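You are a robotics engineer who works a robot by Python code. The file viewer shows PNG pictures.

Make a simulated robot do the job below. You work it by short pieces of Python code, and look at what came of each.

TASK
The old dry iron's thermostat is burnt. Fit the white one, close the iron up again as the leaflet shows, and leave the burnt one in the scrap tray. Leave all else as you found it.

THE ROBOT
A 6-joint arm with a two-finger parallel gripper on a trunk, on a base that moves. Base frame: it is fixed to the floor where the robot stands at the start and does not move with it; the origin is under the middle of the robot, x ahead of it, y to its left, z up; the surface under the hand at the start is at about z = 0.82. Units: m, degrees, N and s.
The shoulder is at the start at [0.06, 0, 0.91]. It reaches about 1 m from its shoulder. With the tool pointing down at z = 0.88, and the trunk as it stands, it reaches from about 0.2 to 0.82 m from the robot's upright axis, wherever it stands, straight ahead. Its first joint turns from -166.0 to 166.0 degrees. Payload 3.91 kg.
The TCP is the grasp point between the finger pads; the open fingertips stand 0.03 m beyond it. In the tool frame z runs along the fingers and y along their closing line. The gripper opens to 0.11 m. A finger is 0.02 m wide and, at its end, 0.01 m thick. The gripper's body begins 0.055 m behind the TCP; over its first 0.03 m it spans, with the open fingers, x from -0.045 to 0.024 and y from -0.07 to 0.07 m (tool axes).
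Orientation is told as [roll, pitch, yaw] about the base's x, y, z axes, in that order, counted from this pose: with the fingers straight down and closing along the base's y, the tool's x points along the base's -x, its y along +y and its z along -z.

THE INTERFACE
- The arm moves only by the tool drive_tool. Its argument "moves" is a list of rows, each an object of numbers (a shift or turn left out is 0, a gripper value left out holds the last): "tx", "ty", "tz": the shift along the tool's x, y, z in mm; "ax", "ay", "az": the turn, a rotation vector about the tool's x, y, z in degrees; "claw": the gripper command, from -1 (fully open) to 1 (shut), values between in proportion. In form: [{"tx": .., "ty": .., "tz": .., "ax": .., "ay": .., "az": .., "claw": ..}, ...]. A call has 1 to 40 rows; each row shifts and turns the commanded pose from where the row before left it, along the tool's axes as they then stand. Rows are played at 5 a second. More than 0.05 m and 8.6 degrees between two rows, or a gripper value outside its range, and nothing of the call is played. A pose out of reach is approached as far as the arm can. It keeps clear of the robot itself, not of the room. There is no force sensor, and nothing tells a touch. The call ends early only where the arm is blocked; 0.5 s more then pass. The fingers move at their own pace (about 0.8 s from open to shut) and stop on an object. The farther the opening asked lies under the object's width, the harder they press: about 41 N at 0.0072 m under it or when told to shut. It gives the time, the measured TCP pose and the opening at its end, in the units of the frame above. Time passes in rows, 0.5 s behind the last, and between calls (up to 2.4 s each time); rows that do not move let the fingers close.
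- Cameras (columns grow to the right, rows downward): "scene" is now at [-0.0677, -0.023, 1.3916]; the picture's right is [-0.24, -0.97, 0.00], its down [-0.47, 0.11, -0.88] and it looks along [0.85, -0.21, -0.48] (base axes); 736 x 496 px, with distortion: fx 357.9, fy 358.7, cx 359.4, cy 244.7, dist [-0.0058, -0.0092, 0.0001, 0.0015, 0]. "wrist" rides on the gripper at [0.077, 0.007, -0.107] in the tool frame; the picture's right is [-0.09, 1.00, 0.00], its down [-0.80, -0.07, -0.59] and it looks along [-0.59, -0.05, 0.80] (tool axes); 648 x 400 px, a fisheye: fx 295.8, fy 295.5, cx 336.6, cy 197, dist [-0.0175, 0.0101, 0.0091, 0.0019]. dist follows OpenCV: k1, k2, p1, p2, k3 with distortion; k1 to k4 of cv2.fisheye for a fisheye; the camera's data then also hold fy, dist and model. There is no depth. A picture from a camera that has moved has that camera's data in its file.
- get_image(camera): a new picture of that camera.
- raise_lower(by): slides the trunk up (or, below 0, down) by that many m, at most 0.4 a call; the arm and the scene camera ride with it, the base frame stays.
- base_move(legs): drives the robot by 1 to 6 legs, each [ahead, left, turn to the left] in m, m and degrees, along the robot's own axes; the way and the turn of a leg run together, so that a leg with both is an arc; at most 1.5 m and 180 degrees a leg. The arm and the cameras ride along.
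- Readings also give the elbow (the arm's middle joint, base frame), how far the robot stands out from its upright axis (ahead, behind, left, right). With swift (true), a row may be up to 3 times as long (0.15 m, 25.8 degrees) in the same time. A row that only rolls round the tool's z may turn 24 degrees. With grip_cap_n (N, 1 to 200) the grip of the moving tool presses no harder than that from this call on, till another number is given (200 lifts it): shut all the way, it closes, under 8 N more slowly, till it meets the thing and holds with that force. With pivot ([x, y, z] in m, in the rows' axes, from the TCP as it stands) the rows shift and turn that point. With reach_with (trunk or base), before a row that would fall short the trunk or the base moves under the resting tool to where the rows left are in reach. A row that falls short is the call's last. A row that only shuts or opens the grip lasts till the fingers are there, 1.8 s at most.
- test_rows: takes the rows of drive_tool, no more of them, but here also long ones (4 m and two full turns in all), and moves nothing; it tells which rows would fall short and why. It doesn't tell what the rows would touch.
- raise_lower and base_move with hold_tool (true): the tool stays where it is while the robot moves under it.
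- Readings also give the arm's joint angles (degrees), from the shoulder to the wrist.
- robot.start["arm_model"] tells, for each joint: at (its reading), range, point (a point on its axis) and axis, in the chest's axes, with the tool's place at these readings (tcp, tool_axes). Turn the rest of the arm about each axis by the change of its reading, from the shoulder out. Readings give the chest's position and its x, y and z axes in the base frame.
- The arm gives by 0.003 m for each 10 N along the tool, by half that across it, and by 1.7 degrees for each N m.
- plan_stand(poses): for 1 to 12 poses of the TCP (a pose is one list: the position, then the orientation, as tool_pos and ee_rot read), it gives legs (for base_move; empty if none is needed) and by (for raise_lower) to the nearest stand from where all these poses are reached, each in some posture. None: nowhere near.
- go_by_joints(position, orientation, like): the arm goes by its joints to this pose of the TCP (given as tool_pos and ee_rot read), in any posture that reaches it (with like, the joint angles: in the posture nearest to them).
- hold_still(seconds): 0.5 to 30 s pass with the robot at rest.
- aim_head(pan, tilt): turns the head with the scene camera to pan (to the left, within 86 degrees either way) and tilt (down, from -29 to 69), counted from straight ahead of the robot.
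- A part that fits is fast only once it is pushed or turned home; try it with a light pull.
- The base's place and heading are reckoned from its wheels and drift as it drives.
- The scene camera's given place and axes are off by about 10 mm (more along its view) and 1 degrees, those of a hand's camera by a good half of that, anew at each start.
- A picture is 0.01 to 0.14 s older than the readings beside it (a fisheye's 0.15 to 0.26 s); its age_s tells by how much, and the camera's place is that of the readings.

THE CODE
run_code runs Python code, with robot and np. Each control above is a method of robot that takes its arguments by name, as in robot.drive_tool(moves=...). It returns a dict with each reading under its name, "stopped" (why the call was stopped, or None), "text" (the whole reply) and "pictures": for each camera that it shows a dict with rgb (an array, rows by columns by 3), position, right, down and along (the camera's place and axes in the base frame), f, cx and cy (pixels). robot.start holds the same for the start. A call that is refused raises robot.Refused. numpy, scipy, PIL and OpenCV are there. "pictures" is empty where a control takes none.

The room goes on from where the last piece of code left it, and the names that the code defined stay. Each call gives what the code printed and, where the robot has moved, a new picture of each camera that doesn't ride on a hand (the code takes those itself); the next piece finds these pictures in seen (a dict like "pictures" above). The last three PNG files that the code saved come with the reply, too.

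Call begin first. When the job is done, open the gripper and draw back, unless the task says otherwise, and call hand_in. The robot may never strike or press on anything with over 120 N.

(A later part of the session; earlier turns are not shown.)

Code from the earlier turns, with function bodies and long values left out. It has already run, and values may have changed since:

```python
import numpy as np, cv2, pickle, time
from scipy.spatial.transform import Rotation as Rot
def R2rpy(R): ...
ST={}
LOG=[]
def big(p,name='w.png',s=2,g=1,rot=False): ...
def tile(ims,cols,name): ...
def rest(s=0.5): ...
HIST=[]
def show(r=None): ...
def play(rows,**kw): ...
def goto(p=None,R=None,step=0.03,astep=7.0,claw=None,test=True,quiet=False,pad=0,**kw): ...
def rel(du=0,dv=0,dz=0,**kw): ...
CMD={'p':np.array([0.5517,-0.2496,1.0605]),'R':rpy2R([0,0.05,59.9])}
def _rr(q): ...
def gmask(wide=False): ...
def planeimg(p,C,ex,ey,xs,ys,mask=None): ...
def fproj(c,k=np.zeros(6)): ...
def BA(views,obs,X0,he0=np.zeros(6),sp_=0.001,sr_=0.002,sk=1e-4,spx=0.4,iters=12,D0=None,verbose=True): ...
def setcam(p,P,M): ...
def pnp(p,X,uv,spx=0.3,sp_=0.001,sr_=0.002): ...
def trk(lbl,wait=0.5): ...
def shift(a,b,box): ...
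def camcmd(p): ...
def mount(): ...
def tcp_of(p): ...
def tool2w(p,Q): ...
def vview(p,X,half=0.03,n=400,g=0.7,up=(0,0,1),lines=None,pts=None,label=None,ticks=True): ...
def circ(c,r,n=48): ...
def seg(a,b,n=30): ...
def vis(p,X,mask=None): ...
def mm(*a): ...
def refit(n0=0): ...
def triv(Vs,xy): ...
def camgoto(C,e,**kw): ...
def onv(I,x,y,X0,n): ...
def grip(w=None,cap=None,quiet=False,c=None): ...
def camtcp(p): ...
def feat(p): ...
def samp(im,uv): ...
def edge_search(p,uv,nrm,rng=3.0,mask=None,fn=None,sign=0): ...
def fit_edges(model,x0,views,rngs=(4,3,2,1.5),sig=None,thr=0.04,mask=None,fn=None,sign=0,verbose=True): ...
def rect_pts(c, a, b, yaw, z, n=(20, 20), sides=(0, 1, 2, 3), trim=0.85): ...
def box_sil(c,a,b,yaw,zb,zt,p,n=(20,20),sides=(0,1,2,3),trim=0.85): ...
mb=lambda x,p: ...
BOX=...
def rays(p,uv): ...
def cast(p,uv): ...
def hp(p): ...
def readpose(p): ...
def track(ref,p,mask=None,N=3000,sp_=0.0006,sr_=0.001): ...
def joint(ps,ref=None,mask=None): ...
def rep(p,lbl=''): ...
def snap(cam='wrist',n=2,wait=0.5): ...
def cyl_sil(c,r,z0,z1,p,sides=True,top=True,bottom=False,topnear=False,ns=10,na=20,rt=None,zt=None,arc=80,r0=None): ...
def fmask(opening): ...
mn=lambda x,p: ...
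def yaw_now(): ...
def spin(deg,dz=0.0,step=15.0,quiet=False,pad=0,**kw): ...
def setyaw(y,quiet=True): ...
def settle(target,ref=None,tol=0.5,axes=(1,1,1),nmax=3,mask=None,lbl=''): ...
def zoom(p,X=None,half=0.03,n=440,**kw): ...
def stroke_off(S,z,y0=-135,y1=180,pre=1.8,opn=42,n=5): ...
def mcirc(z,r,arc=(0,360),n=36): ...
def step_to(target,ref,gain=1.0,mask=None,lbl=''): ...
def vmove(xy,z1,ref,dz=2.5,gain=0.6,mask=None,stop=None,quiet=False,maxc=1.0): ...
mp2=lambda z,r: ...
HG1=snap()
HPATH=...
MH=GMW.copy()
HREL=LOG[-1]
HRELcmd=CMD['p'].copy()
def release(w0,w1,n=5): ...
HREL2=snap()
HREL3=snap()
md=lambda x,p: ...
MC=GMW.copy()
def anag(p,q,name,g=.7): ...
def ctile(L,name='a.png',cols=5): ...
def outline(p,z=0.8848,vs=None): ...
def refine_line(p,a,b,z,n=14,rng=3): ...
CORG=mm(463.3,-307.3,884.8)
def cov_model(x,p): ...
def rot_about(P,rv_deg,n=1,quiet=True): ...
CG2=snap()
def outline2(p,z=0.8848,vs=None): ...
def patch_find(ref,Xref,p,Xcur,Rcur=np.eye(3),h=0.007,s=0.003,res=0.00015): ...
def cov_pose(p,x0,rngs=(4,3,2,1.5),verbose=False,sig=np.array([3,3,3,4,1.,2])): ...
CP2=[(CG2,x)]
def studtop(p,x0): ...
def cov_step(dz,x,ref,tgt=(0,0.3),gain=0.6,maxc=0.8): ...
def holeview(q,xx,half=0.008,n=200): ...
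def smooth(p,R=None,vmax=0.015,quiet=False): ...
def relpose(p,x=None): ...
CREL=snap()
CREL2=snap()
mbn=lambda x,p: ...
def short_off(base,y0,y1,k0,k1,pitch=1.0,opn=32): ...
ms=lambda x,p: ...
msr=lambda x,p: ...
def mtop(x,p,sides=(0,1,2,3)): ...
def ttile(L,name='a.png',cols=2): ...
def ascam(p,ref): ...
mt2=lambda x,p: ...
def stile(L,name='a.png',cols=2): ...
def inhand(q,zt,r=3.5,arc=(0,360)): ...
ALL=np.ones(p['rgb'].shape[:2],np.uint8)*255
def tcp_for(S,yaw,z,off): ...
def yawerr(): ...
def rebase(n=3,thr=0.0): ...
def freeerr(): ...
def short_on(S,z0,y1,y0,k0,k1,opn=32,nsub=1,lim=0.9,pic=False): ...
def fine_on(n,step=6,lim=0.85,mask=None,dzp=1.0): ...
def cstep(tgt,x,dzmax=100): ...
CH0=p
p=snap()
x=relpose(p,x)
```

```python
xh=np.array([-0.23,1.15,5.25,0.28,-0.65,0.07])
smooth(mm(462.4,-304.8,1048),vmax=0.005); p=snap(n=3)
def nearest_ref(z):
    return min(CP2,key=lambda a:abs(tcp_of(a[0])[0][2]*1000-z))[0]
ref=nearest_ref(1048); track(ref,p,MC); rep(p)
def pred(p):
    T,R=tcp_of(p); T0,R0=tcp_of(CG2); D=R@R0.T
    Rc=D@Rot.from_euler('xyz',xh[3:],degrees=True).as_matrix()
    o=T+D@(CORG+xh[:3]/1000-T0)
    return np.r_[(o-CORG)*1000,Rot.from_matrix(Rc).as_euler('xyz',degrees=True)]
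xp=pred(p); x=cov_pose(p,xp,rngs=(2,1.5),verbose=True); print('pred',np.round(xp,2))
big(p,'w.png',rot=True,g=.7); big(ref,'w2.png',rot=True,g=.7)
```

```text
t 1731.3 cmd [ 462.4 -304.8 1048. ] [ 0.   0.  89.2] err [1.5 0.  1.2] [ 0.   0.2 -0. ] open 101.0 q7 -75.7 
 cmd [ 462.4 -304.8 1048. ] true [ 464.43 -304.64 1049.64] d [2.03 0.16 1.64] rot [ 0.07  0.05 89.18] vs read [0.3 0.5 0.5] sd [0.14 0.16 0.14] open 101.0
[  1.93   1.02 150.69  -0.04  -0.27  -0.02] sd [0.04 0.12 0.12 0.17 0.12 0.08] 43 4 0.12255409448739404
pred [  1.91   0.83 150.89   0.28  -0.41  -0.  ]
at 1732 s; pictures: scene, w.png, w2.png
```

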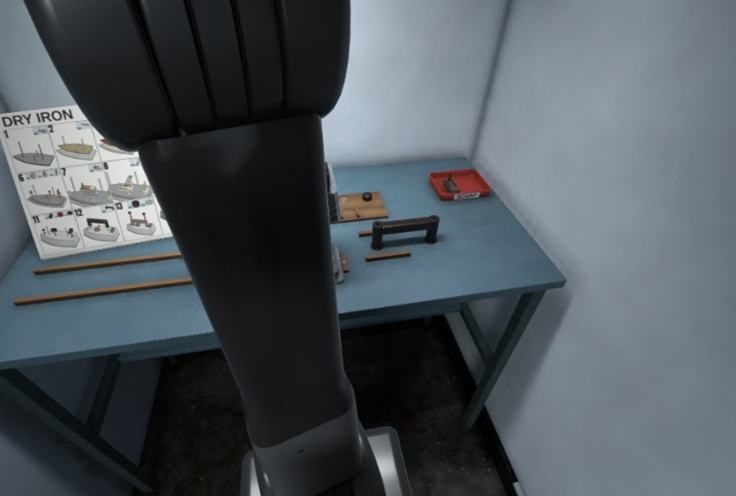

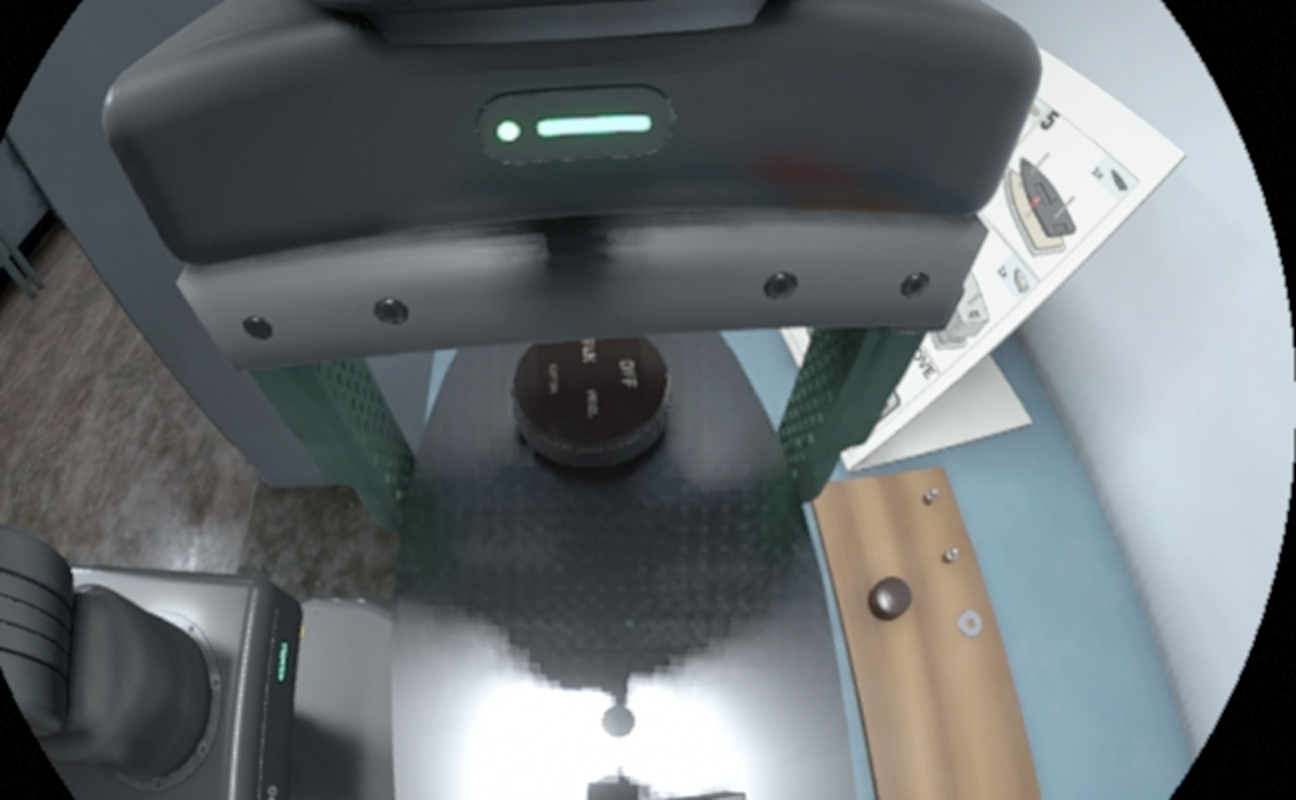

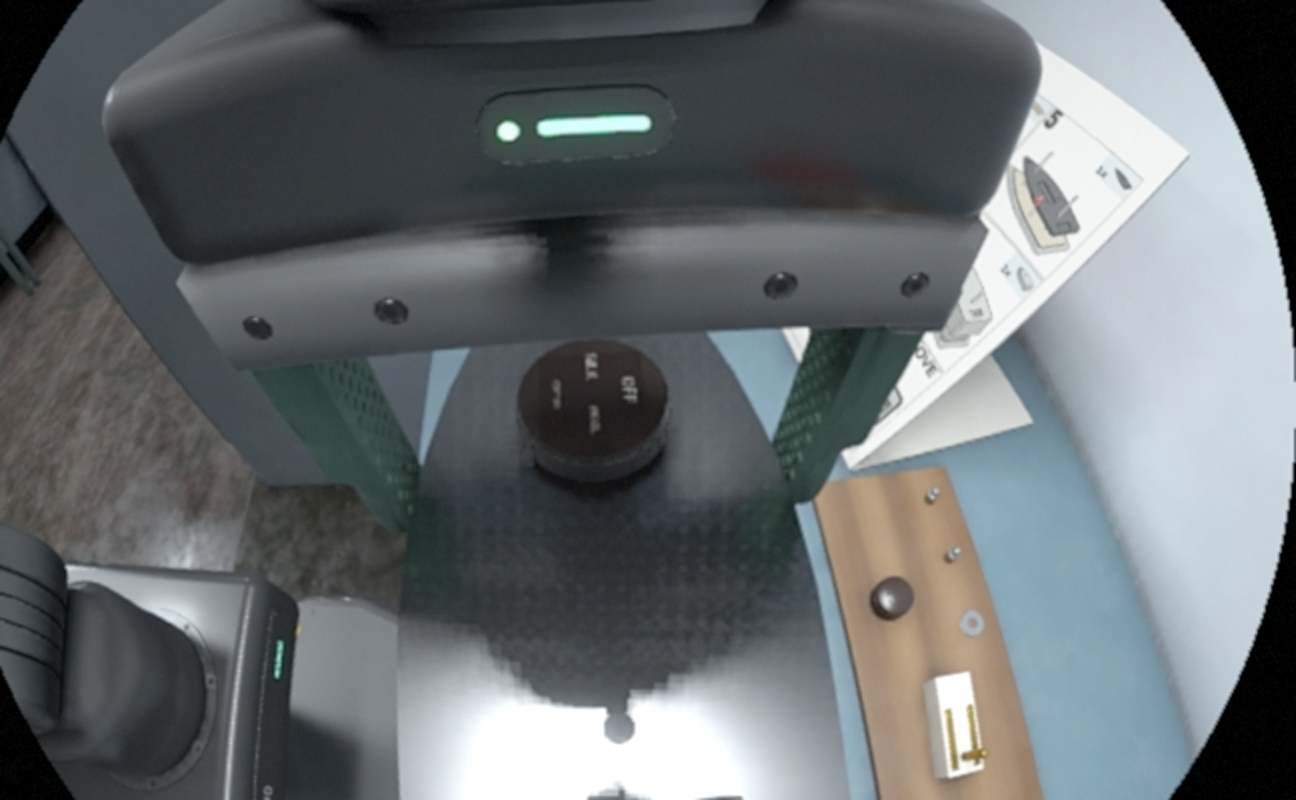

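```python
import cv2
print(MC.dtype,MC.max(),MC.mean())
MC0=MC.copy()
m8=(MC0>0).astype(np.uint8)
# which sense? centre of the cover in the picture
print('value on cover',MC0[100,340],'value on bench',MC0[150,100])
def cov_step2(dz,x,tgt=(-0.2,0.7),gain=0.6,maxc=0.8,step=0.003):
    e=np.clip((np.array(tgt)-x[:2])*gain,-maxc,maxc); T0=tcp_of(LOG[-1])[0]
    rel(du=e[0],dv=e[1],dz=dz,quiet=True,step=step); p=snap(n=2); track(nearest_ref(ST['p'][2]*1000),p,MC); T=tcp_of(p)[0]
    xp=pred(p); x=cov_pose(p,x+np.r_[(T-T0)*1000,0,0,0],rngs=(2.5,2,1.5))
    print(p['id'],'cover',np.round(x,2),'slip',np.round((x-xp)[:4],1),'tcp',np.round(T*1000,1),'d',np.round((T-CMD['p'])*1000,1),'open %.1f'%(p['open']*1000)); return p,x
CD=[]
for dz in [-8,-10,-10,-10,-10,-10,-5,-4]:
    p,x=cov_step2(dz,x,maxc=1.5 if x[2]>110 else .8); CD.append((p,x))
tile([holeview(q,xx,n=300) for q,xx in CD[-4:]]+[holeview(q,xx,n=300) for q,xx in [CP2[-6],CP2[-7],CP2[-8],CP2[-9]]],4,'c.png')
```

```text
uint8 255 93.3150462962963
value on cover 0 value on bench 255
774 cover [ -0.33  -0.24 142.23  -0.    -0.26  -0.03] slip [ 0.   0.2 -0.3 -0.3] tcp [ 462.2 -305.9 1041.2] d [ 1.1 -1.   1.2] open 101.0
775 cover [ -0.29   0.97 132.2    0.05  -0.2   -0.03] slip [ 0.   0.2 -0.2 -0.3] tcp [ 462.2 -304.7 1031.2] d [ 1.  -0.3  1.2] open 101.0
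776 cover [ -0.54   0.01 121.95  -0.01  -0.23  -0.06] slip [ 0.   0.2 -0.2 -0.3] tcp [ 462.  -305.7 1020.9] d [ 0.7 -1.1  0.9] open 101.0
777 cover [ -0.56   2.11 112.3    0.2   -0.18   0.01] slip [ 0.1  0.4 -0.4 -0.1] tcp [ 461.9 -303.8 1011.5] d [0.4 0.4 1.5] open 101.0
778 cover [  0.05   1.08 102.85   0.12  -0.21  -0.04] slip [ 0.1  0.4 -0.4 -0.2] tcp [ 462.5 -304.8 1002. ] d [0.8 0.3 2. ] open 101.0
779 cover [-0.55  0.42 91.35  0.09 -0.2  -0.04] slip [ 0.1  0.4 -0.4 -0.2] tcp [ 461.9 -305.4  990.5] d [ 0.4 -0.2  0.5] open 101.0
780 cover [-0.05  1.08 86.78  0.09 -0.23 -0.07] slip [ 0.1  0.3 -0.3 -0.2] tcp [ 462.4 -304.7  985.9] d [0.7 0.4 0.9] open 101.0
781 cover [ 0.63  0.77 83.32  0.09 -0.23 -0.06] slip [ 0.1  0.3 -0.3 -0.2] tcp [ 463.1 -305.   982.4] d [1.4 0.3 1.4] open 101.0
at 1744 s; pictures: scene, c.png
```

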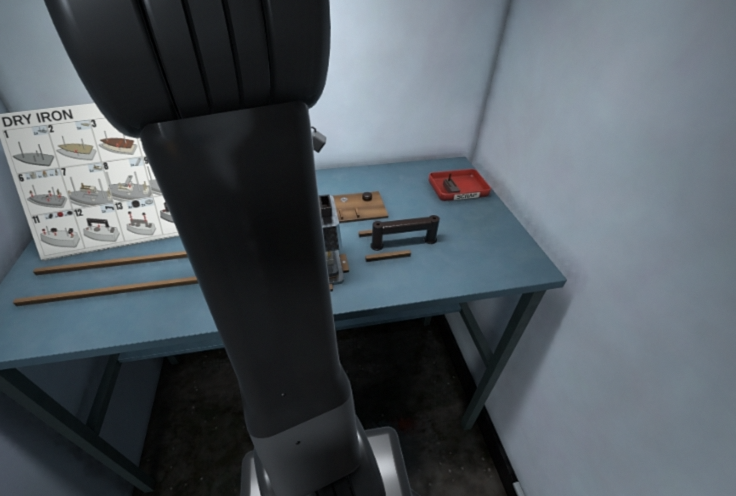

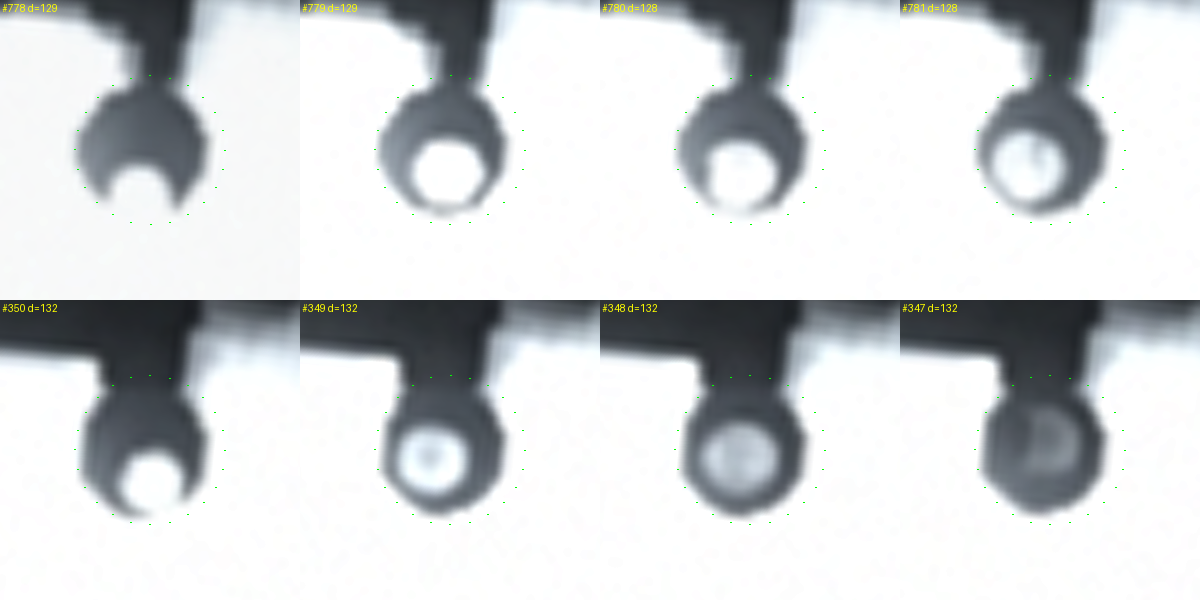

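```python
def cov_down(steps,x,plim=0.8,laglim=2.8,**kw):
    for dz in steps:
        p,x=cov_step2(dz,x,**kw); CD.append((p,x))
        lag=(tcp_of(p)[0][2]-CMD['p'][2])*1000; sl=x-pred(p)
        if abs(sl[3]+0.2)>plim or lag>laglim or abs(sl[2]+.3)>1: print('stop'); break
    return p,x
p,x=cov_down([-2,-2,-1.5,-1.5,-1.5,-1.5,-1.5,-1.5,-2,-2],x,gain=.5,maxc=.5)
tile([holeview(q,xx,n=240) for q,xx in CD[-10:]],5,'c.png')
```

```text
782 cover [ 0.12  0.65 80.49  0.1  -0.21 -0.03] slip [ 0.1  0.4 -0.4 -0.2] tcp [ 462.6 -305.2  979.6] d [1.3 0.1 0.6] open 101.0
783 cover [-0.12  1.01 79.39  0.09 -0.17 -0.04] slip [ 0.1  0.4 -0.4 -0.2] tcp [ 462.4 -304.8  978.5] d [1.3 0.5 1.5] open 101.0
784 cover [-0.64  0.33 77.81  0.11 -0.21 -0.06] slip [ 0.1  0.3 -0.4 -0.2] tcp [ 461.8 -305.5  976.9] d [ 0.8 -0.   1.4] open 101.0
785 cover [ 0.09  0.53 76.35  0.13 -0.24 -0.06] slip [ 0.1  0.3 -0.4 -0.2] tcp [ 462.5 -305.3  975.5] d [1.3 0.  1.5] open 101.0
786 cover [-0.46  0.67 74.15  0.11 -0.19 -0.04] slip [ 0.1  0.3 -0.4 -0.2] tcp [ 462.  -305.1  973.3] d [0.9 0.1 0.8] open 101.0
787 cover [-0.95  0.28 72.92  0.1  -0.21 -0.08] slip [ 0.1  0.4 -0.4 -0.2] tcp [ 461.5 -305.5  972. ] d [ 0.3 -0.4  1. ] open 101.0
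788 cover [ 0.07 -0.13 70.91  0.08 -0.2  -0.05] slip [ 0.1  0.4 -0.4 -0.2] tcp [ 462.5 -306.   970.1] d [ 0.9 -1.   0.6] open 101.0
789 cover [-0.94  0.33 69.43  0.11 -0.23 -0.09] slip [ 0.1  0.4 -0.4 -0.2] tcp [ 461.5 -305.5  968.6] d [ 0.  -1.   0.6] open 101.0
790 cover [-1.01  0.65 67.94  0.15 -0.28 -0.11] slip [ 0.1  0.3 -0.4 -0.1] tcp [ 461.4 -305.2  967.1] d [-0.4 -0.8  1.1] open 101.0
791 cover [ 0.44  1.14 65.89  0.11 -0.19 -0.02] slip [ 0.1  0.4 -0.4 -0.2] tcp [ 462.9 -304.8  965. ] d [ 0.7 -0.4  1. ] open 101.0
at 1754 s; pictures: scene, c.png
```

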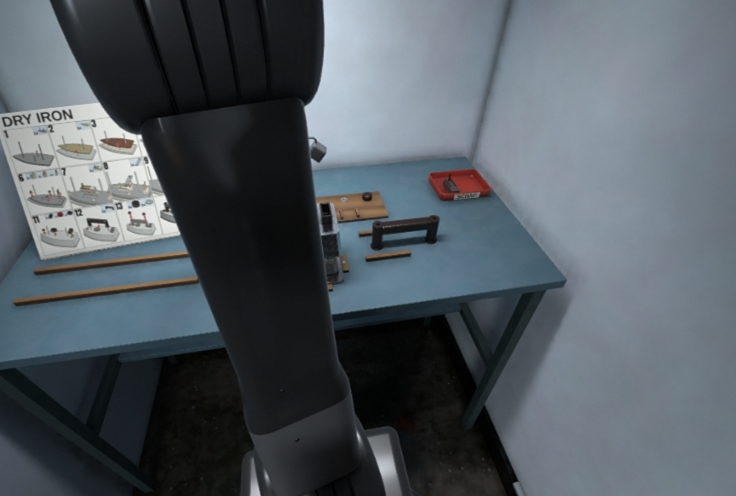

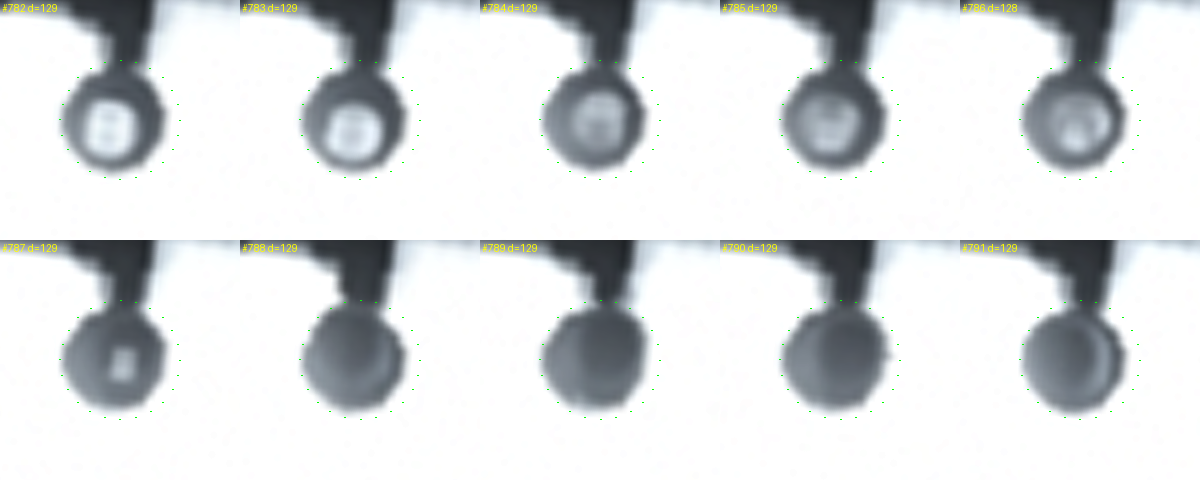

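```python
p,x=cov_down([-3]*14,x,gain=.4,maxc=.4)
big(p,'w.png',rot=True,g=.7)
```

```text
792 cover [ 0.51  0.96 63.03  0.16 -0.19 -0.01] slip [ 0.1  0.4 -0.4 -0.1] tcp [ 463.  -304.9  962.2] d [ 1.  -0.4  1.2] open 101.0
793 cover [ 0.57  0.51 59.56  0.13 -0.19 -0.03] slip [ 0.1  0.4 -0.4 -0.1] tcp [ 463.  -305.3  958.7] d [ 1.3 -0.7  0.7] open 101.0
794 cover [ 0.71  0.12 56.7   0.09 -0.16 -0.06] slip [ 0.1  0.3 -0.4 -0.2] tcp [ 463.2 -305.7  955.8] d [ 1.8 -1.1  0.8] open 101.0
795 cover [ 0.57  0.71 54.73  0.11 -0.14 -0.03] slip [ 0.1  0.4 -0.4 -0.2] tcp [ 463.  -305.2  953.9] d [ 2.  -0.8  1.9] open 101.0
796 cover [-0.12  0.71 50.4   0.09 -0.14 -0.04] slip [ 0.1  0.4 -0.4 -0.2] tcp [ 462.3 -305.1  949.5] d [ 1.6 -0.8  0.5] open 101.0
797 cover [-0.52  0.14 48.03  0.09 -0.08 -0.02] slip [ 0.1  0.3 -0.4 -0.2] tcp [ 461.9 -305.7  947.2] d [ 1.2 -1.3  1.2] open 101.0
798 cover [-0.2  -0.3  45.29  0.05 -0.12 -0.03] slip [ 0.1  0.4 -0.4 -0.2] tcp [ 462.3 -306.2  944.4] d [ 1.4 -2.1  1.4] open 101.0
799 cover [-0.04  0.3  42.18  0.08 -0.12 -0.05] slip [ 0.1  0.4 -0.4 -0.2] tcp [ 462.4 -305.5  941.3] d [ 1.6 -1.8  1.3] open 101.0
800 cover [-0.31  0.88 39.03  0.1  -0.06  0.  ] slip [ 0.1  0.4 -0.4 -0.2] tcp [ 462.2 -305.   938.2] d [ 1.4 -1.5  1.2] open 101.0
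801 cover [ 0.09  0.55 35.93  0.1  -0.06 -0.  ] slip [ 0.1  0.4 -0.4 -0.2] tcp [ 462.6 -305.3  935.1] d [ 1.8 -1.6  1.1] open 101.0
802 cover [-0.48  1.36 33.55  0.03 -0.08 -0.  ] slip [ 0.1  0.4 -0.4 -0.2] tcp [ 462.  -304.5  932.7] d [ 1.3 -1.   1.7] open 101.0
803 cover [-0.62  1.26 30.14  0.02 -0.1  -0.05] slip [ 0.1  0.4 -0.4 -0.2] tcp [ 461.9 -304.6  929.3] d [ 1.1 -0.8  1.3] open 101.0
804 cover [-0.57  0.69 27.65  0.18 -0.1  -0.04] slip [ 0.1  0.3 -0.4 -0.1] tcp [ 461.9 -305.1  926.8] d [ 0.9 -1.1  1.8] open 101.0
805 cover [-0.03  0.71 24.39  0.12 -0.03 -0.01] slip [ 0.1  0.4 -0.4 -0.1] tcp [ 462.4 -305.2  923.5] d [ 1.3 -1.1  1.5] open 101.0
at 1771 s; pictures: scene, w.png
```

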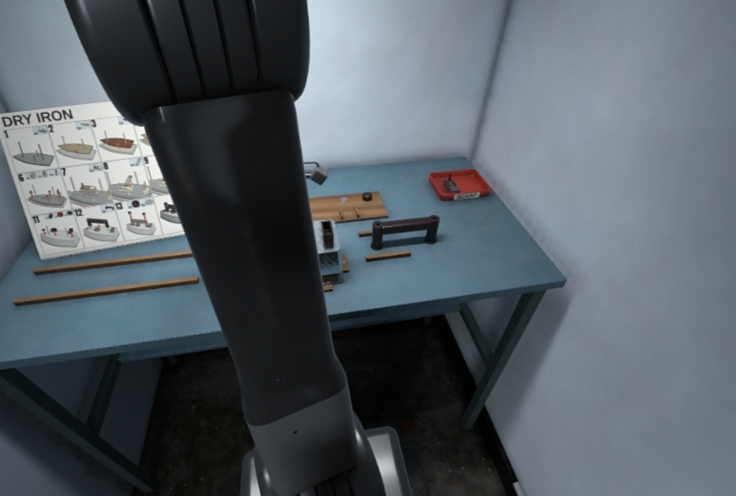

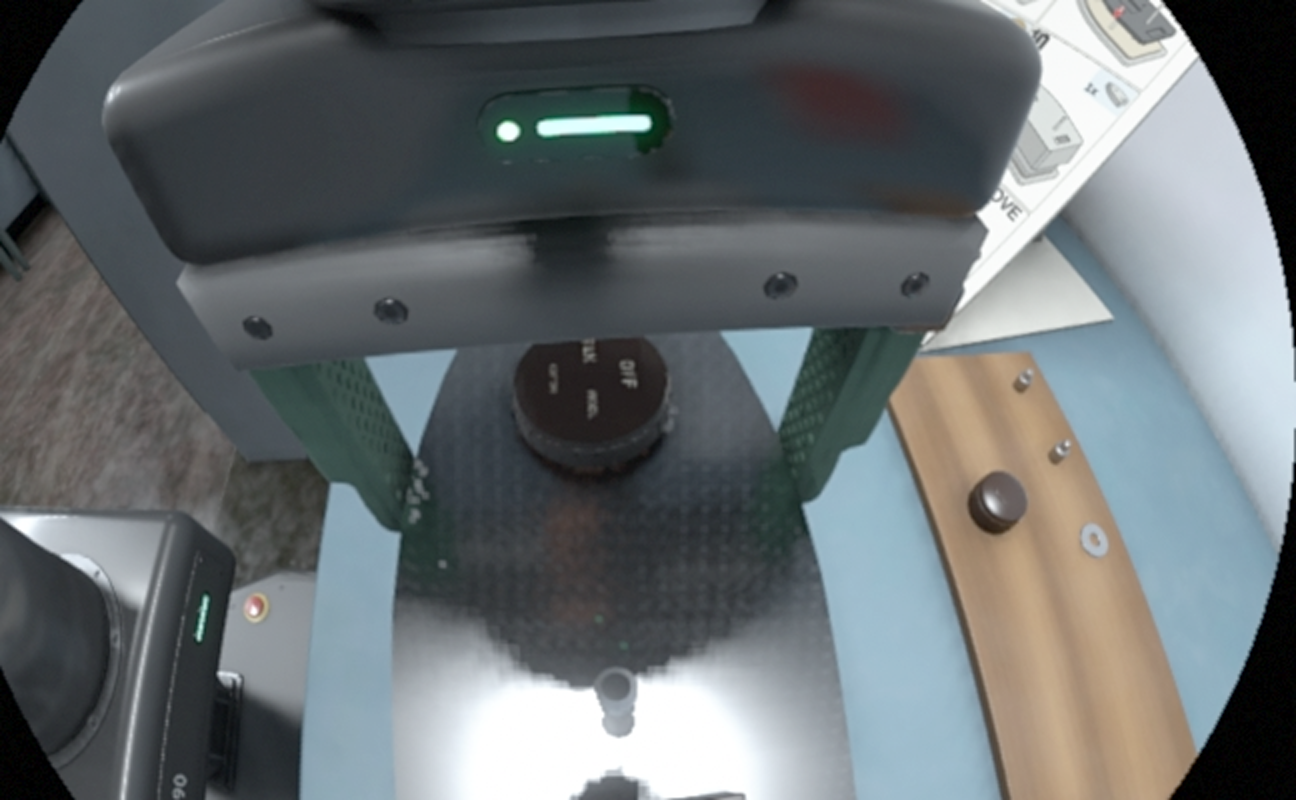

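```python
p,x=cov_down([-2.5]*6+[-2]*3+[-1.5]*5,x,gain=.4,maxc=.4,tgt=(-0.1,0.4),laglim=2.9)
big(p,'w.png',rot=True,g=.7)
```

```text
806 cover [ 0.33  0.23 21.06  0.14 -0.03 -0.01] slip [ 0.1  0.3 -0.3 -0.1] tcp [ 462.8 -305.6  920.2] d [ 1.7 -1.4  0.7] open 101.0
807 cover [-0.06  0.76 18.92  0.15 -0.    0.02] slip [ 0.1  0.4 -0.4 -0.1] tcp [ 462.4 -305.1  918.1] d [ 1.5 -1.   1.1] open 101.0
808 cover [-0.29  1.1  16.44  0.14  0.    0.02] slip [ 0.1  0.3 -0.4 -0.1] tcp [ 462.2 -304.7  915.6] d [ 1.3 -0.5  1.1] open 101.0
809 cover [ 0.02 -0.28 13.98  0.17  0.02  0.01] slip [ 0.1  0.4 -0.4 -0.1] tcp [ 462.5 -306.2  913.1] d [ 1.5 -1.6  1.1] open 101.0
810 cover [-0.2   0.05 11.54  0.19  0.07  0.05] slip [ 0.1  0.3 -0.4 -0.1] tcp [ 462.3 -305.8  910.7] d [ 1.4 -1.5  1.2] open 101.0
811 cover [-0.29  0.51  9.5   0.18  0.03  0.01] slip [ 0.1  0.4 -0.4 -0.2] tcp [ 462.2 -305.3  908.6] d [ 1.3 -1.2  1.6] open 101.0
812 cover [-0.27  0.66  7.54  0.25  0.02 -0.  ] slip [ 0.1  0.4 -0.4 -0.1] tcp [ 462.2 -305.2  906.7] d [ 1.2 -1.1  1.7] open 101.0
813 cover [-0.24  1.1   5.42  0.25  0.03  0.01] slip [ 0.1  0.3 -0.3 -0.1] tcp [ 462.3 -304.7  904.5] d [ 1.2 -0.4  1.5] open 101.0
814 cover [0.33 0.24 3.02 0.25 0.07 0.08] slip [ 0.1  0.4 -0.4 -0.1] tcp [ 462.8 -305.6  902.1] d [ 1.7 -1.1  1.1] open 101.0
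815 cover [0.15 0.69 2.62 0.23 0.09 0.07] slip [ 0.1  0.3 -0.3 -0.1] tcp [ 462.7 -305.1  901.7] d [ 1.7 -0.6  2.2] open 101.0
816 cover [-0.18  0.03  1.19  0.27  0.1   0.07] slip [ 0.1  0.4 -0.4 -0.1] tcp [ 462.3 -305.8  900.3] d [ 1.4 -1.2  2.3] open 101.0
817 cover [-0.13  0.63 -0.08 -0.06  0.09  0.05] slip [ 0.1  0.4 -0.4 -0.3] tcp [ 462.4 -305.2  899.1] d [ 1.5 -0.8  2.6] open 101.0
818 cover [ 0.38  0.19 -0.12 -0.02  0.08  0.04] slip [ 0.1  0.4 -0.4 -0.3] tcp [ 462.9 -305.6  899. ] d [ 2.  -1.1  4. ] open 101.0
stop
at 1785 s; pictures: scene, w.png
```

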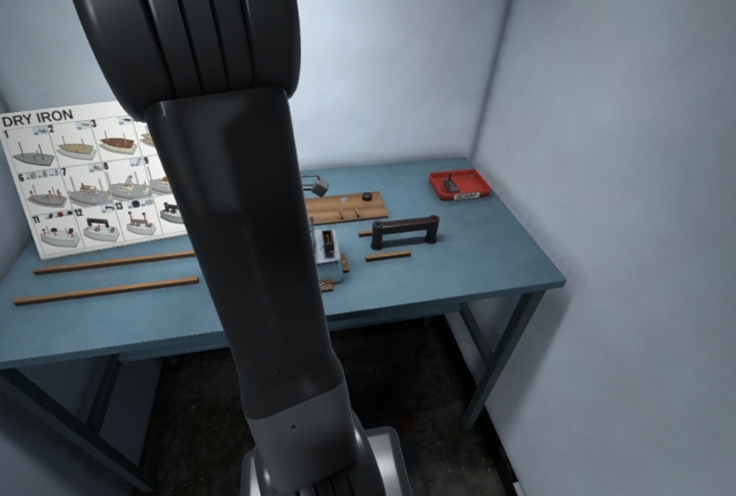

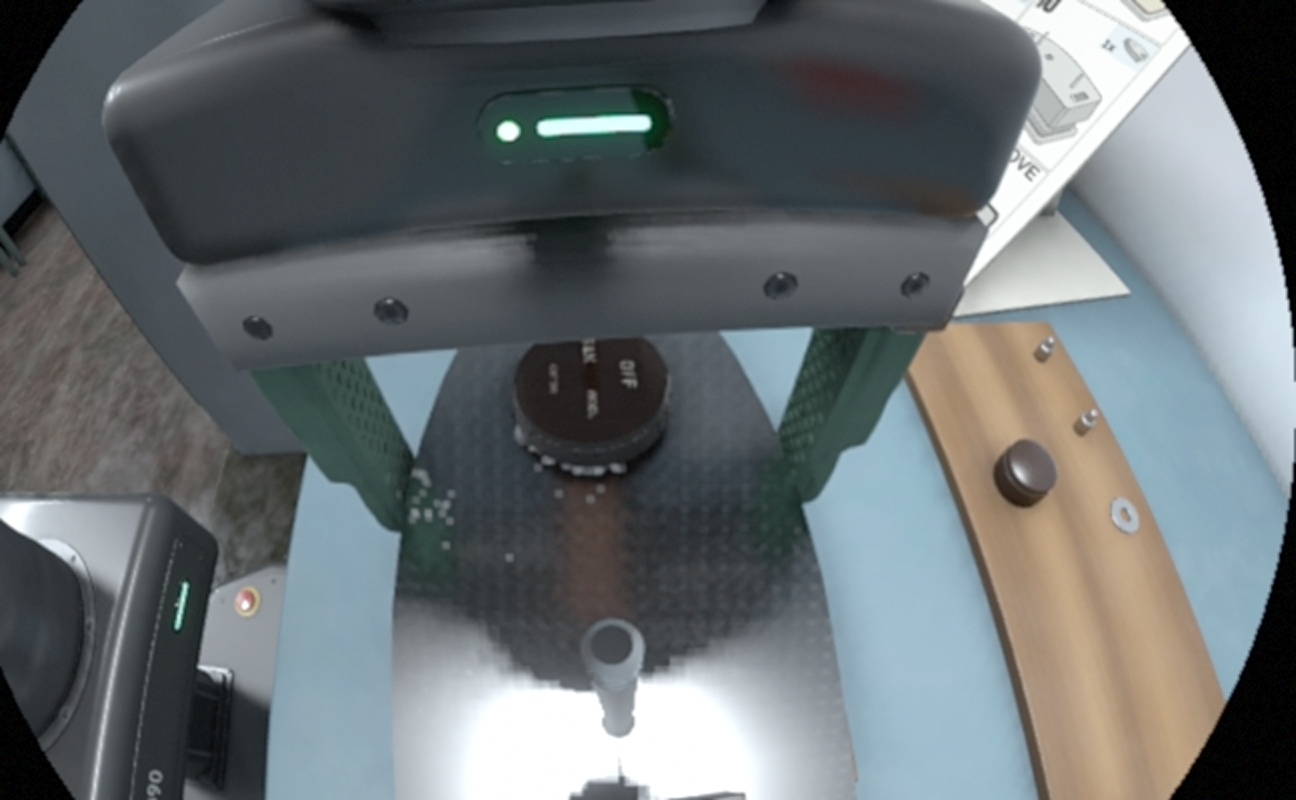

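```python
rel(dz=2.0,quiet=True); release(97,110,5)
p=snap(); track(CG2,p,MC); x=cov_pose(p,np.zeros(6),verbose=True); CSEAT=p
smooth(CMD['p']+mm(0,0,112),vmax=0.015)
p=snap(); big(p,'w.png',rot=True,g=.7)
for nm in ['HREL','HREL2','HREL3','HG1']:
    q=globals()[nm]; print(nm,q['id'],np.round(tcp_of(q)[0]*1000,2),np.round(R2rpy(tcp_of(q)[1]),2),q['open'])
print(HRELcmd)
for q in HPATH: print(q['id'],np.round(tcp_of(q)[0]*1000,1),np.round(R2rpy(tcp_of(q)[1]),1),round(q['open']*1000,1))
big(HREL,'w2.png',rot=True,g=.7); big(HG1,'w3.png',rot=True,g=.7)
```

```text
t 1786.7 cmd [ 460.9 -304.6  897. ] [ 0.   0.  89.2] err [ 2.3 -0.2  1.4] [-0.1  0.3 -0.2] open 110.0 q7 -75.7 
[ 0.63 -0.08 -0.04 -0.   -0.11  0.09] sd [0.03 0.1  0.07 0.11 0.11 0.05] 60 4 0.1236803097639206
t 1790.0 cmd [ 460.9 -304.6 1009. ] [ 0.   0.  89.2] err [3.3 0.3 0.3] [-0.1  0.2 -0.2] open 110.0 q7 -75.7 
HREL 219 [ 505.15 -574.36  889.93] [-0.08  0.   89.09] 0.0221
HREL2 220 [ 505.44 -574.48  888.48] [ 0.18 -0.01 89.05] 0.04
HREL3 221 [ 505.72 -576.08  938.55] [ 0.19 -0.04 89.12] 0.04
HG1 191 [ 463.93 -308.81  954.1 ] [ 0.06 -0.15 89.19] 0.0221
[ 0.5053 -0.5747  0.8891]
191 [ 463.9 -308.8  954.1] [ 0.1 -0.1 89.2] 22.1
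192 [ 464.6 -308.5  956.3] [ 0.  -0.1 89.2] 22.1
193 [ 464.1 -309.1  958.5] [ 0.  -0.1 89.2] 22.1
194 [ 463.2 -308.9  961.2] [ 0.  -0.1 89.2] 22.1
195 [ 463.2 -308.7  963.8] [ 0.  -0.2 89.3] 22.1
196 [ 463.  -308.6  967.9] [-0.  -0.1 89.3] 22.1
197 [ 463.1 -308.7  972.2] [-0.  -0.1 89.1] 22.1
198 [ 463.8 -308.4  975.5] [ 0.  -0.1 89.1] 22.1
199 [ 464.3 -307.7  979.9] [-0.  -0.1 89.1] 22.1
200 [ 463.6 -308.3  984.1] [ 0.  -0.1 89.1] 22.1
201 [ 463.8 -308.5  988.7] [-0. -0. 89.] 22.1
202 [ 463.4 -308.8  994.1] [-0.1 -0.1 89.1] 22.1
203 [ 463.8 -308.6  998.1] [-0.1 -0.  89. ] 22.1
204 [ 463.6 -308.2 1003.1] [-0.1 -0.  89. ] 22.1
205 [ 463.6 -308.9 1008.8] [-0.1 -0.2 89. ] 22.1
206 [ 464.1 -308.9 1013. ] [ 0.  -0.2 89.1] 22.1
207 [ 464.2 -309.1 1017.8] [ 0.1 -0.3 89. ] 22.1
208 [ 464.6 -308.6 1022.3] [ 0.  -0.1 89.1] 22.1
209 [ 464.4 -308.8 1026.4] [-0.  -0.1 89.1] 22.1
210 [ 464.  -308.3 1030.6] [-0.1 -0.  89. ] 22.1
211 [ 462.8 -309.2 1035.1] [-0.1 -0.1 89. ] 22.1
212 [ 464.  -309.  1038.7] [-0.1 -0.  89. ] 22.1
at 1791 s; pictures: scene, w.png, w2.png, w3.png
```

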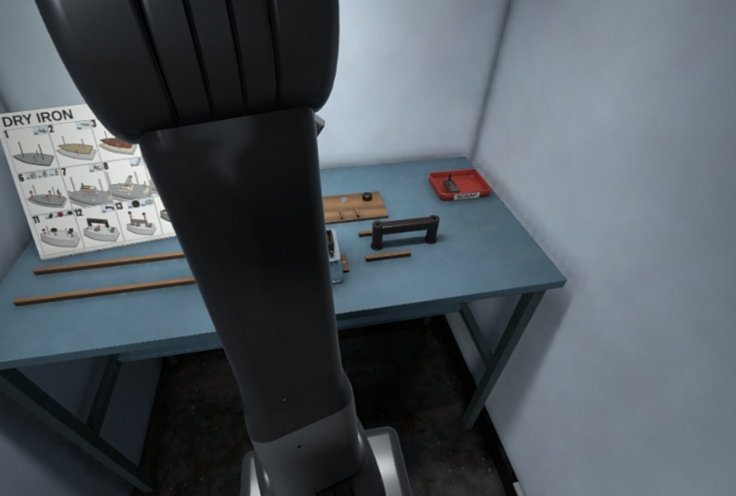

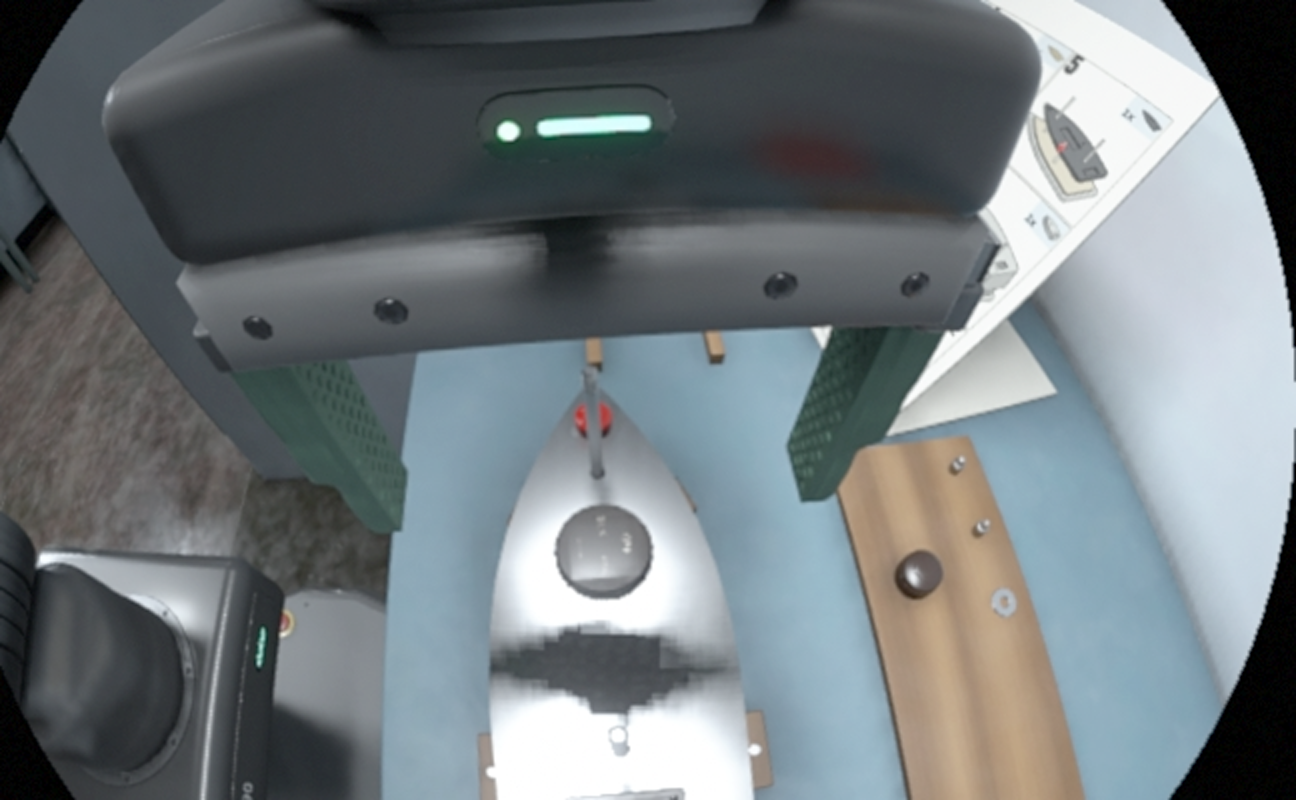

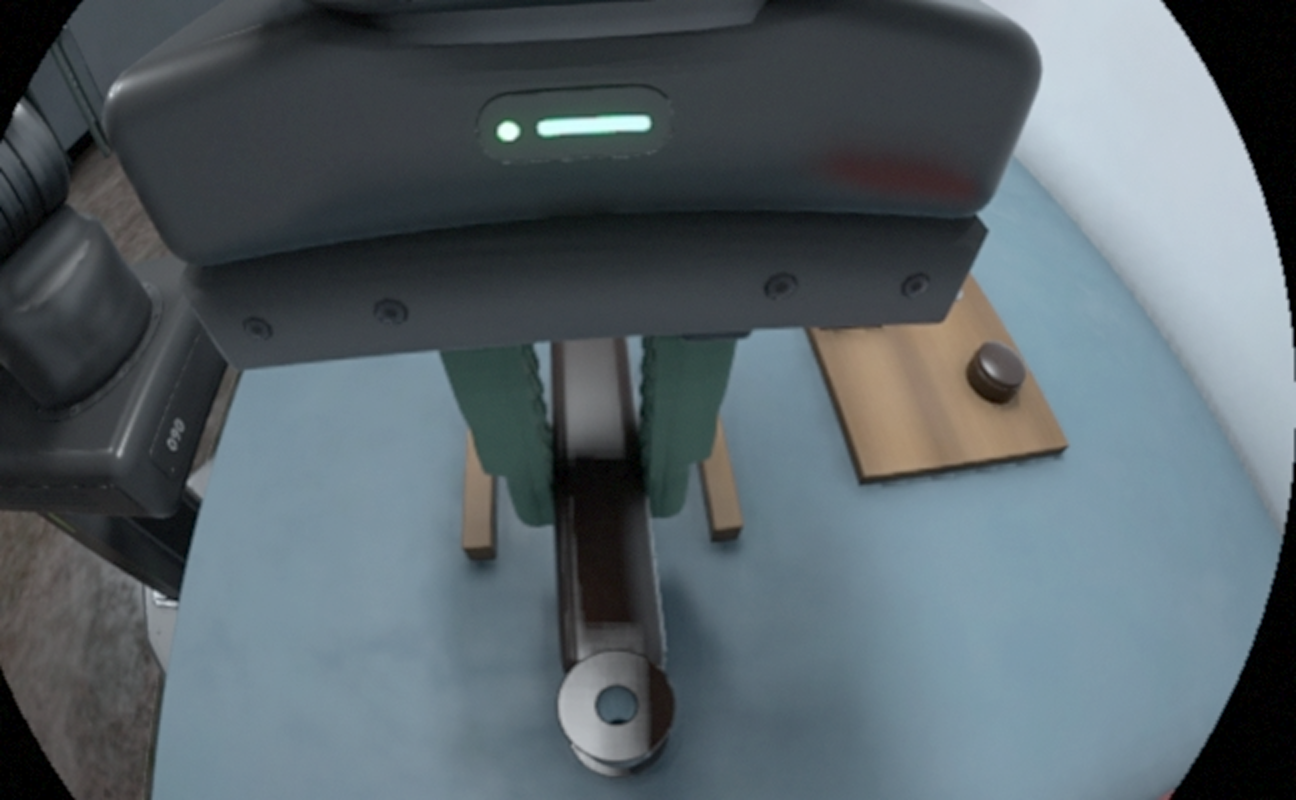

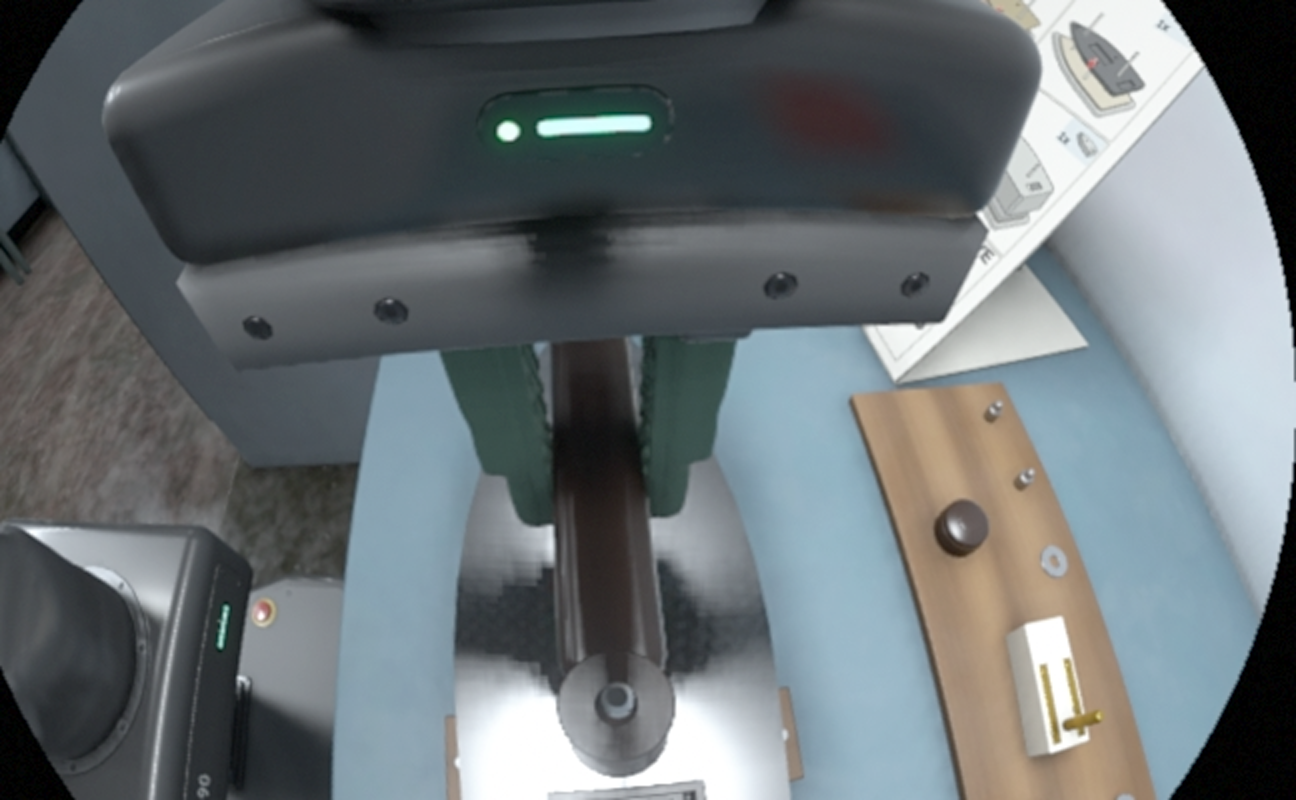

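```python
BOX['cov_on']=(mm(410,-420,819),mm(516,-182,886),False)
n0=len(HIST)
goto(mm(462,-305,1020),quiet=True,claw=1-2*42/110)
goto(mm(504,-574.5,1020),(0,0,89.1),quiet=True)
goto(mm(504,-574.5,975),quiet=True); goto(mm(504,-574.5,938),quiet=True)
HIST[:]=HIST[-4:]; refit()
p=snap(); track(HREL3,p); rep(p)
p=step_to(mm(505.2,-574.4,905),HREL3)
p=step_to(mm(505.2,-574.4,893),HREL2)
p=step_to(mm(505.2,-574.4,889.9),HREL2)
def bore(q,z=882.5):
    T,R=tcp_of(q); T=T*1000; c=T+R@np.array([62,0,7.4])
    y=fit_edges(mcirc(0,4),[c[0],c[1],4,z],[q],rngs=(4,3,2,1.5),sig=[3,3,.3,.01],mask=ALL)
    return R.T@(np.r_[y[:2],y[3]]-T)
print(bore(p),bore(HREL))
big(p,'w.png',rot=True,g=.7)
```

```text
refit n 4 rot [0.0262 0.0746 0.0249] shift [ 1.1437  0.1501 -0.125 ]
 cmd [ 505.1 -574.3  937.8] true [ 505.02 -575.21  938.62] d [-0.09 -0.89  0.79] rot [-0.03 -0.05 89.25] vs read [ 0.9 -1.4  0.4] sd [0.06 0.13 0.06] open 41.9
 cmd [ 505.3 -573.5  904.2] true [ 506.34 -574.79  905.92] d [ 1.05 -1.28  1.7 ] rot [ 0.02 -0.08 89.25] vs read [ 1.1 -0.5  0.4] sd [0.09 0.14 0.08] open 41.9
 cmd [ 504.2 -573.1  891.3] true [ 504.91 -573.01  892.28] d [0.76 0.11 0.99] rot [-0.06 -0.08 89.17] vs read [ 0.8 -0.2  0.3] sd [0.09 0.07 0.05] open 41.9
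 cmd [ 504.4 -574.5  888.9] true [ 505.06 -573.95  889.59] d [0.62 0.55 0.67] rot [-0.03 -0.1  89.17] vs read [ 1.7 -0.1 -0.5] sd [0.08 0.05 0.04] open 41.9
fit [ 504.47 -637.08    4.32  882.5 ] sd [0.06 0.05 0.04 0.01] n/med [(32, 0.13)]
fit [ 504.55 -636.37    4.35  882.5 ] sd [0.05 0.05 0.04 0.01] n/med [(34, 0.11)]
[63.1405 -0.3237  6.9806] [62.0147 -0.3729  7.4373]
at 1802 s; pictures: scene, w.png
```

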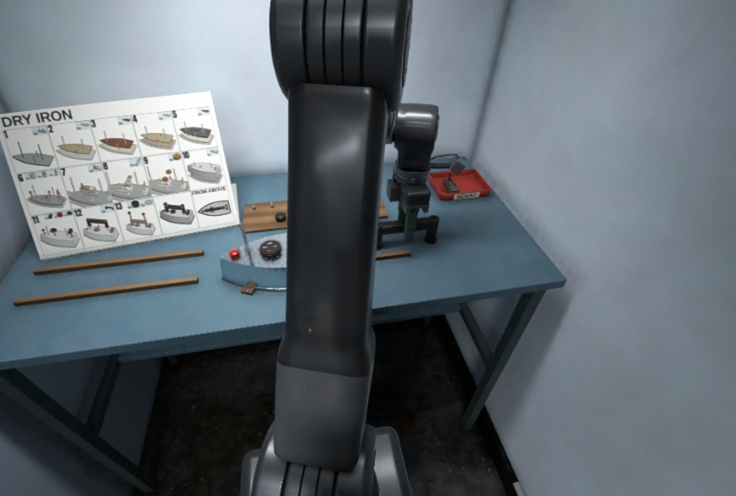

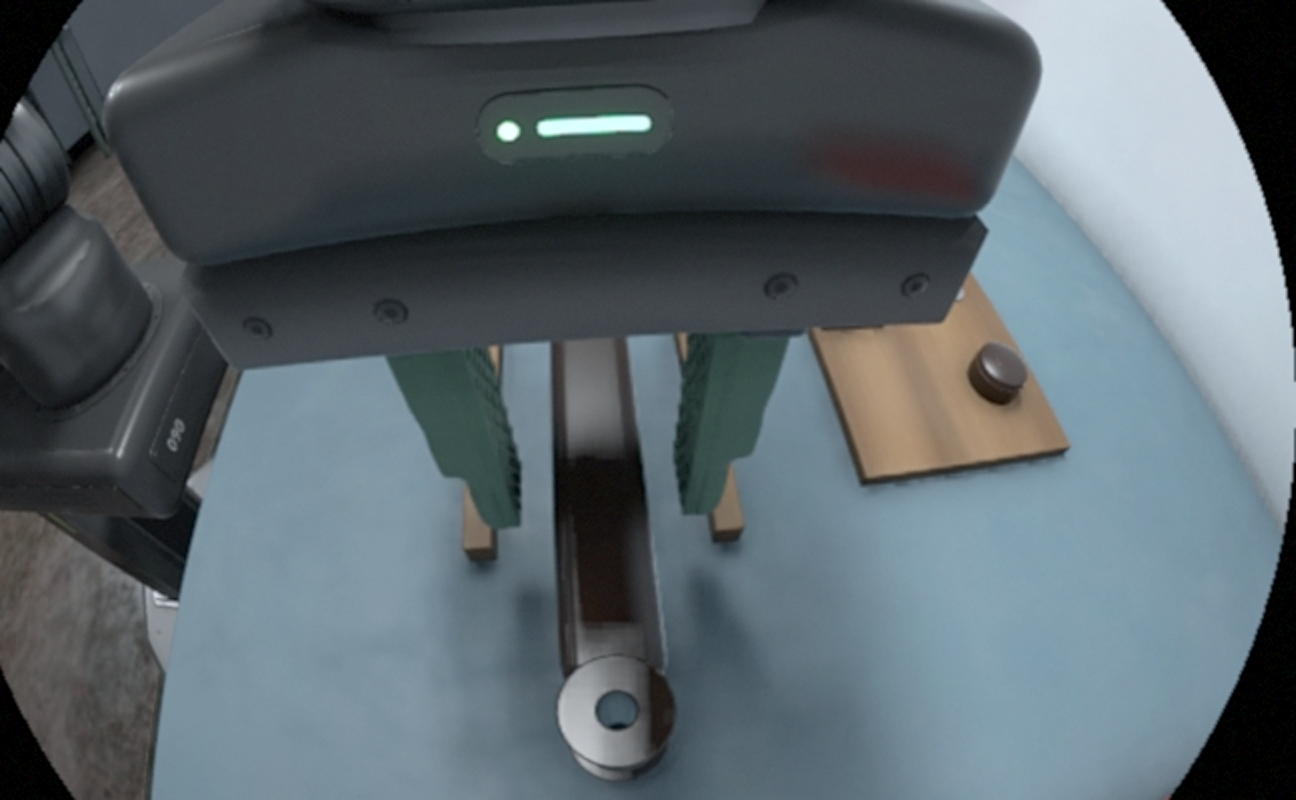

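```python
grip(26,quiet=True); grip(0); a=snap(); track(HREL,a,MH); rep(a); print(bore(a))
rel(dz=12,step=0.003); b=snap(); track(HREL,b,MH); rep(b); zt=tcp_of(b)[0][2]*1000-(tcp_of(a)[0][2]*1000-882.5); hb=bore(b,zt); print(hb)
hb0=bore(HG1,946.7); print('at seat earlier',hb0)
def hz(q): 
    T,R=tcp_of(q); return vview(q,T+R@mm(62.5,0,7.3),half=.02,n=330,up=(0,1,0))
tile([hz(q) for q in [a,b,HG1,HPATH[-2]]],4,'c.png')
del BOX['handle']
```

```text
t 1803.2 cmd [ 504.4 -574.5  888.9] [ 0.1 -0.  89.1] err [0.  0.5 1.3] [0.1 0.  0.1] open 22.2 q7 -109.6 
 cmd [ 504.4 -574.5  888.9] true [ 505.04 -573.73  889.73] d [0.61 0.78 0.82] rot [ 0.05 -0.06 89.17] vs read [ 1.1  0.5 -0.4] sd [0.06 0.05 0.03] open 22.2
fit [ 504.44 -636.43    4.32  882.5 ] sd [0.05 0.05 0.04 0.01] n/med [(36, 0.12)]
[62.708  -0.3052  7.1635]
t 1804.8 cmd [ 504.4 -574.5  900.9] [ 0.1 -0.  89.1] err [ 0.1 -0.8  2.6] [0.1 0.  0.1] open 22.2 q7 -109.9 
 cmd [ 504.4 -574.5  900.9] true [ 504.47 -575.57  901.79] d [ 0.03 -1.06  0.88] rot [ 0.06 -0.16 89.11] vs read [ 0.1  0.4 -1.5] sd [0.13 0.1  0.06] open 22.2
fit [ 503.77 -638.32    4.33  894.56] sd [0.06 0.05 0.04 0.01] n/med [(33, 0.11)]
[62.7714 -0.2847  7.0542]
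fit [ 462.99 -369.95    3.82  946.7 ] sd [0.08 0.09 0.05 0.01] n/med [(30, 0.45)]
at seat earlier [61.1673  0.0691  7.2395]
at 1805 s; pictures: scene, c.png
```

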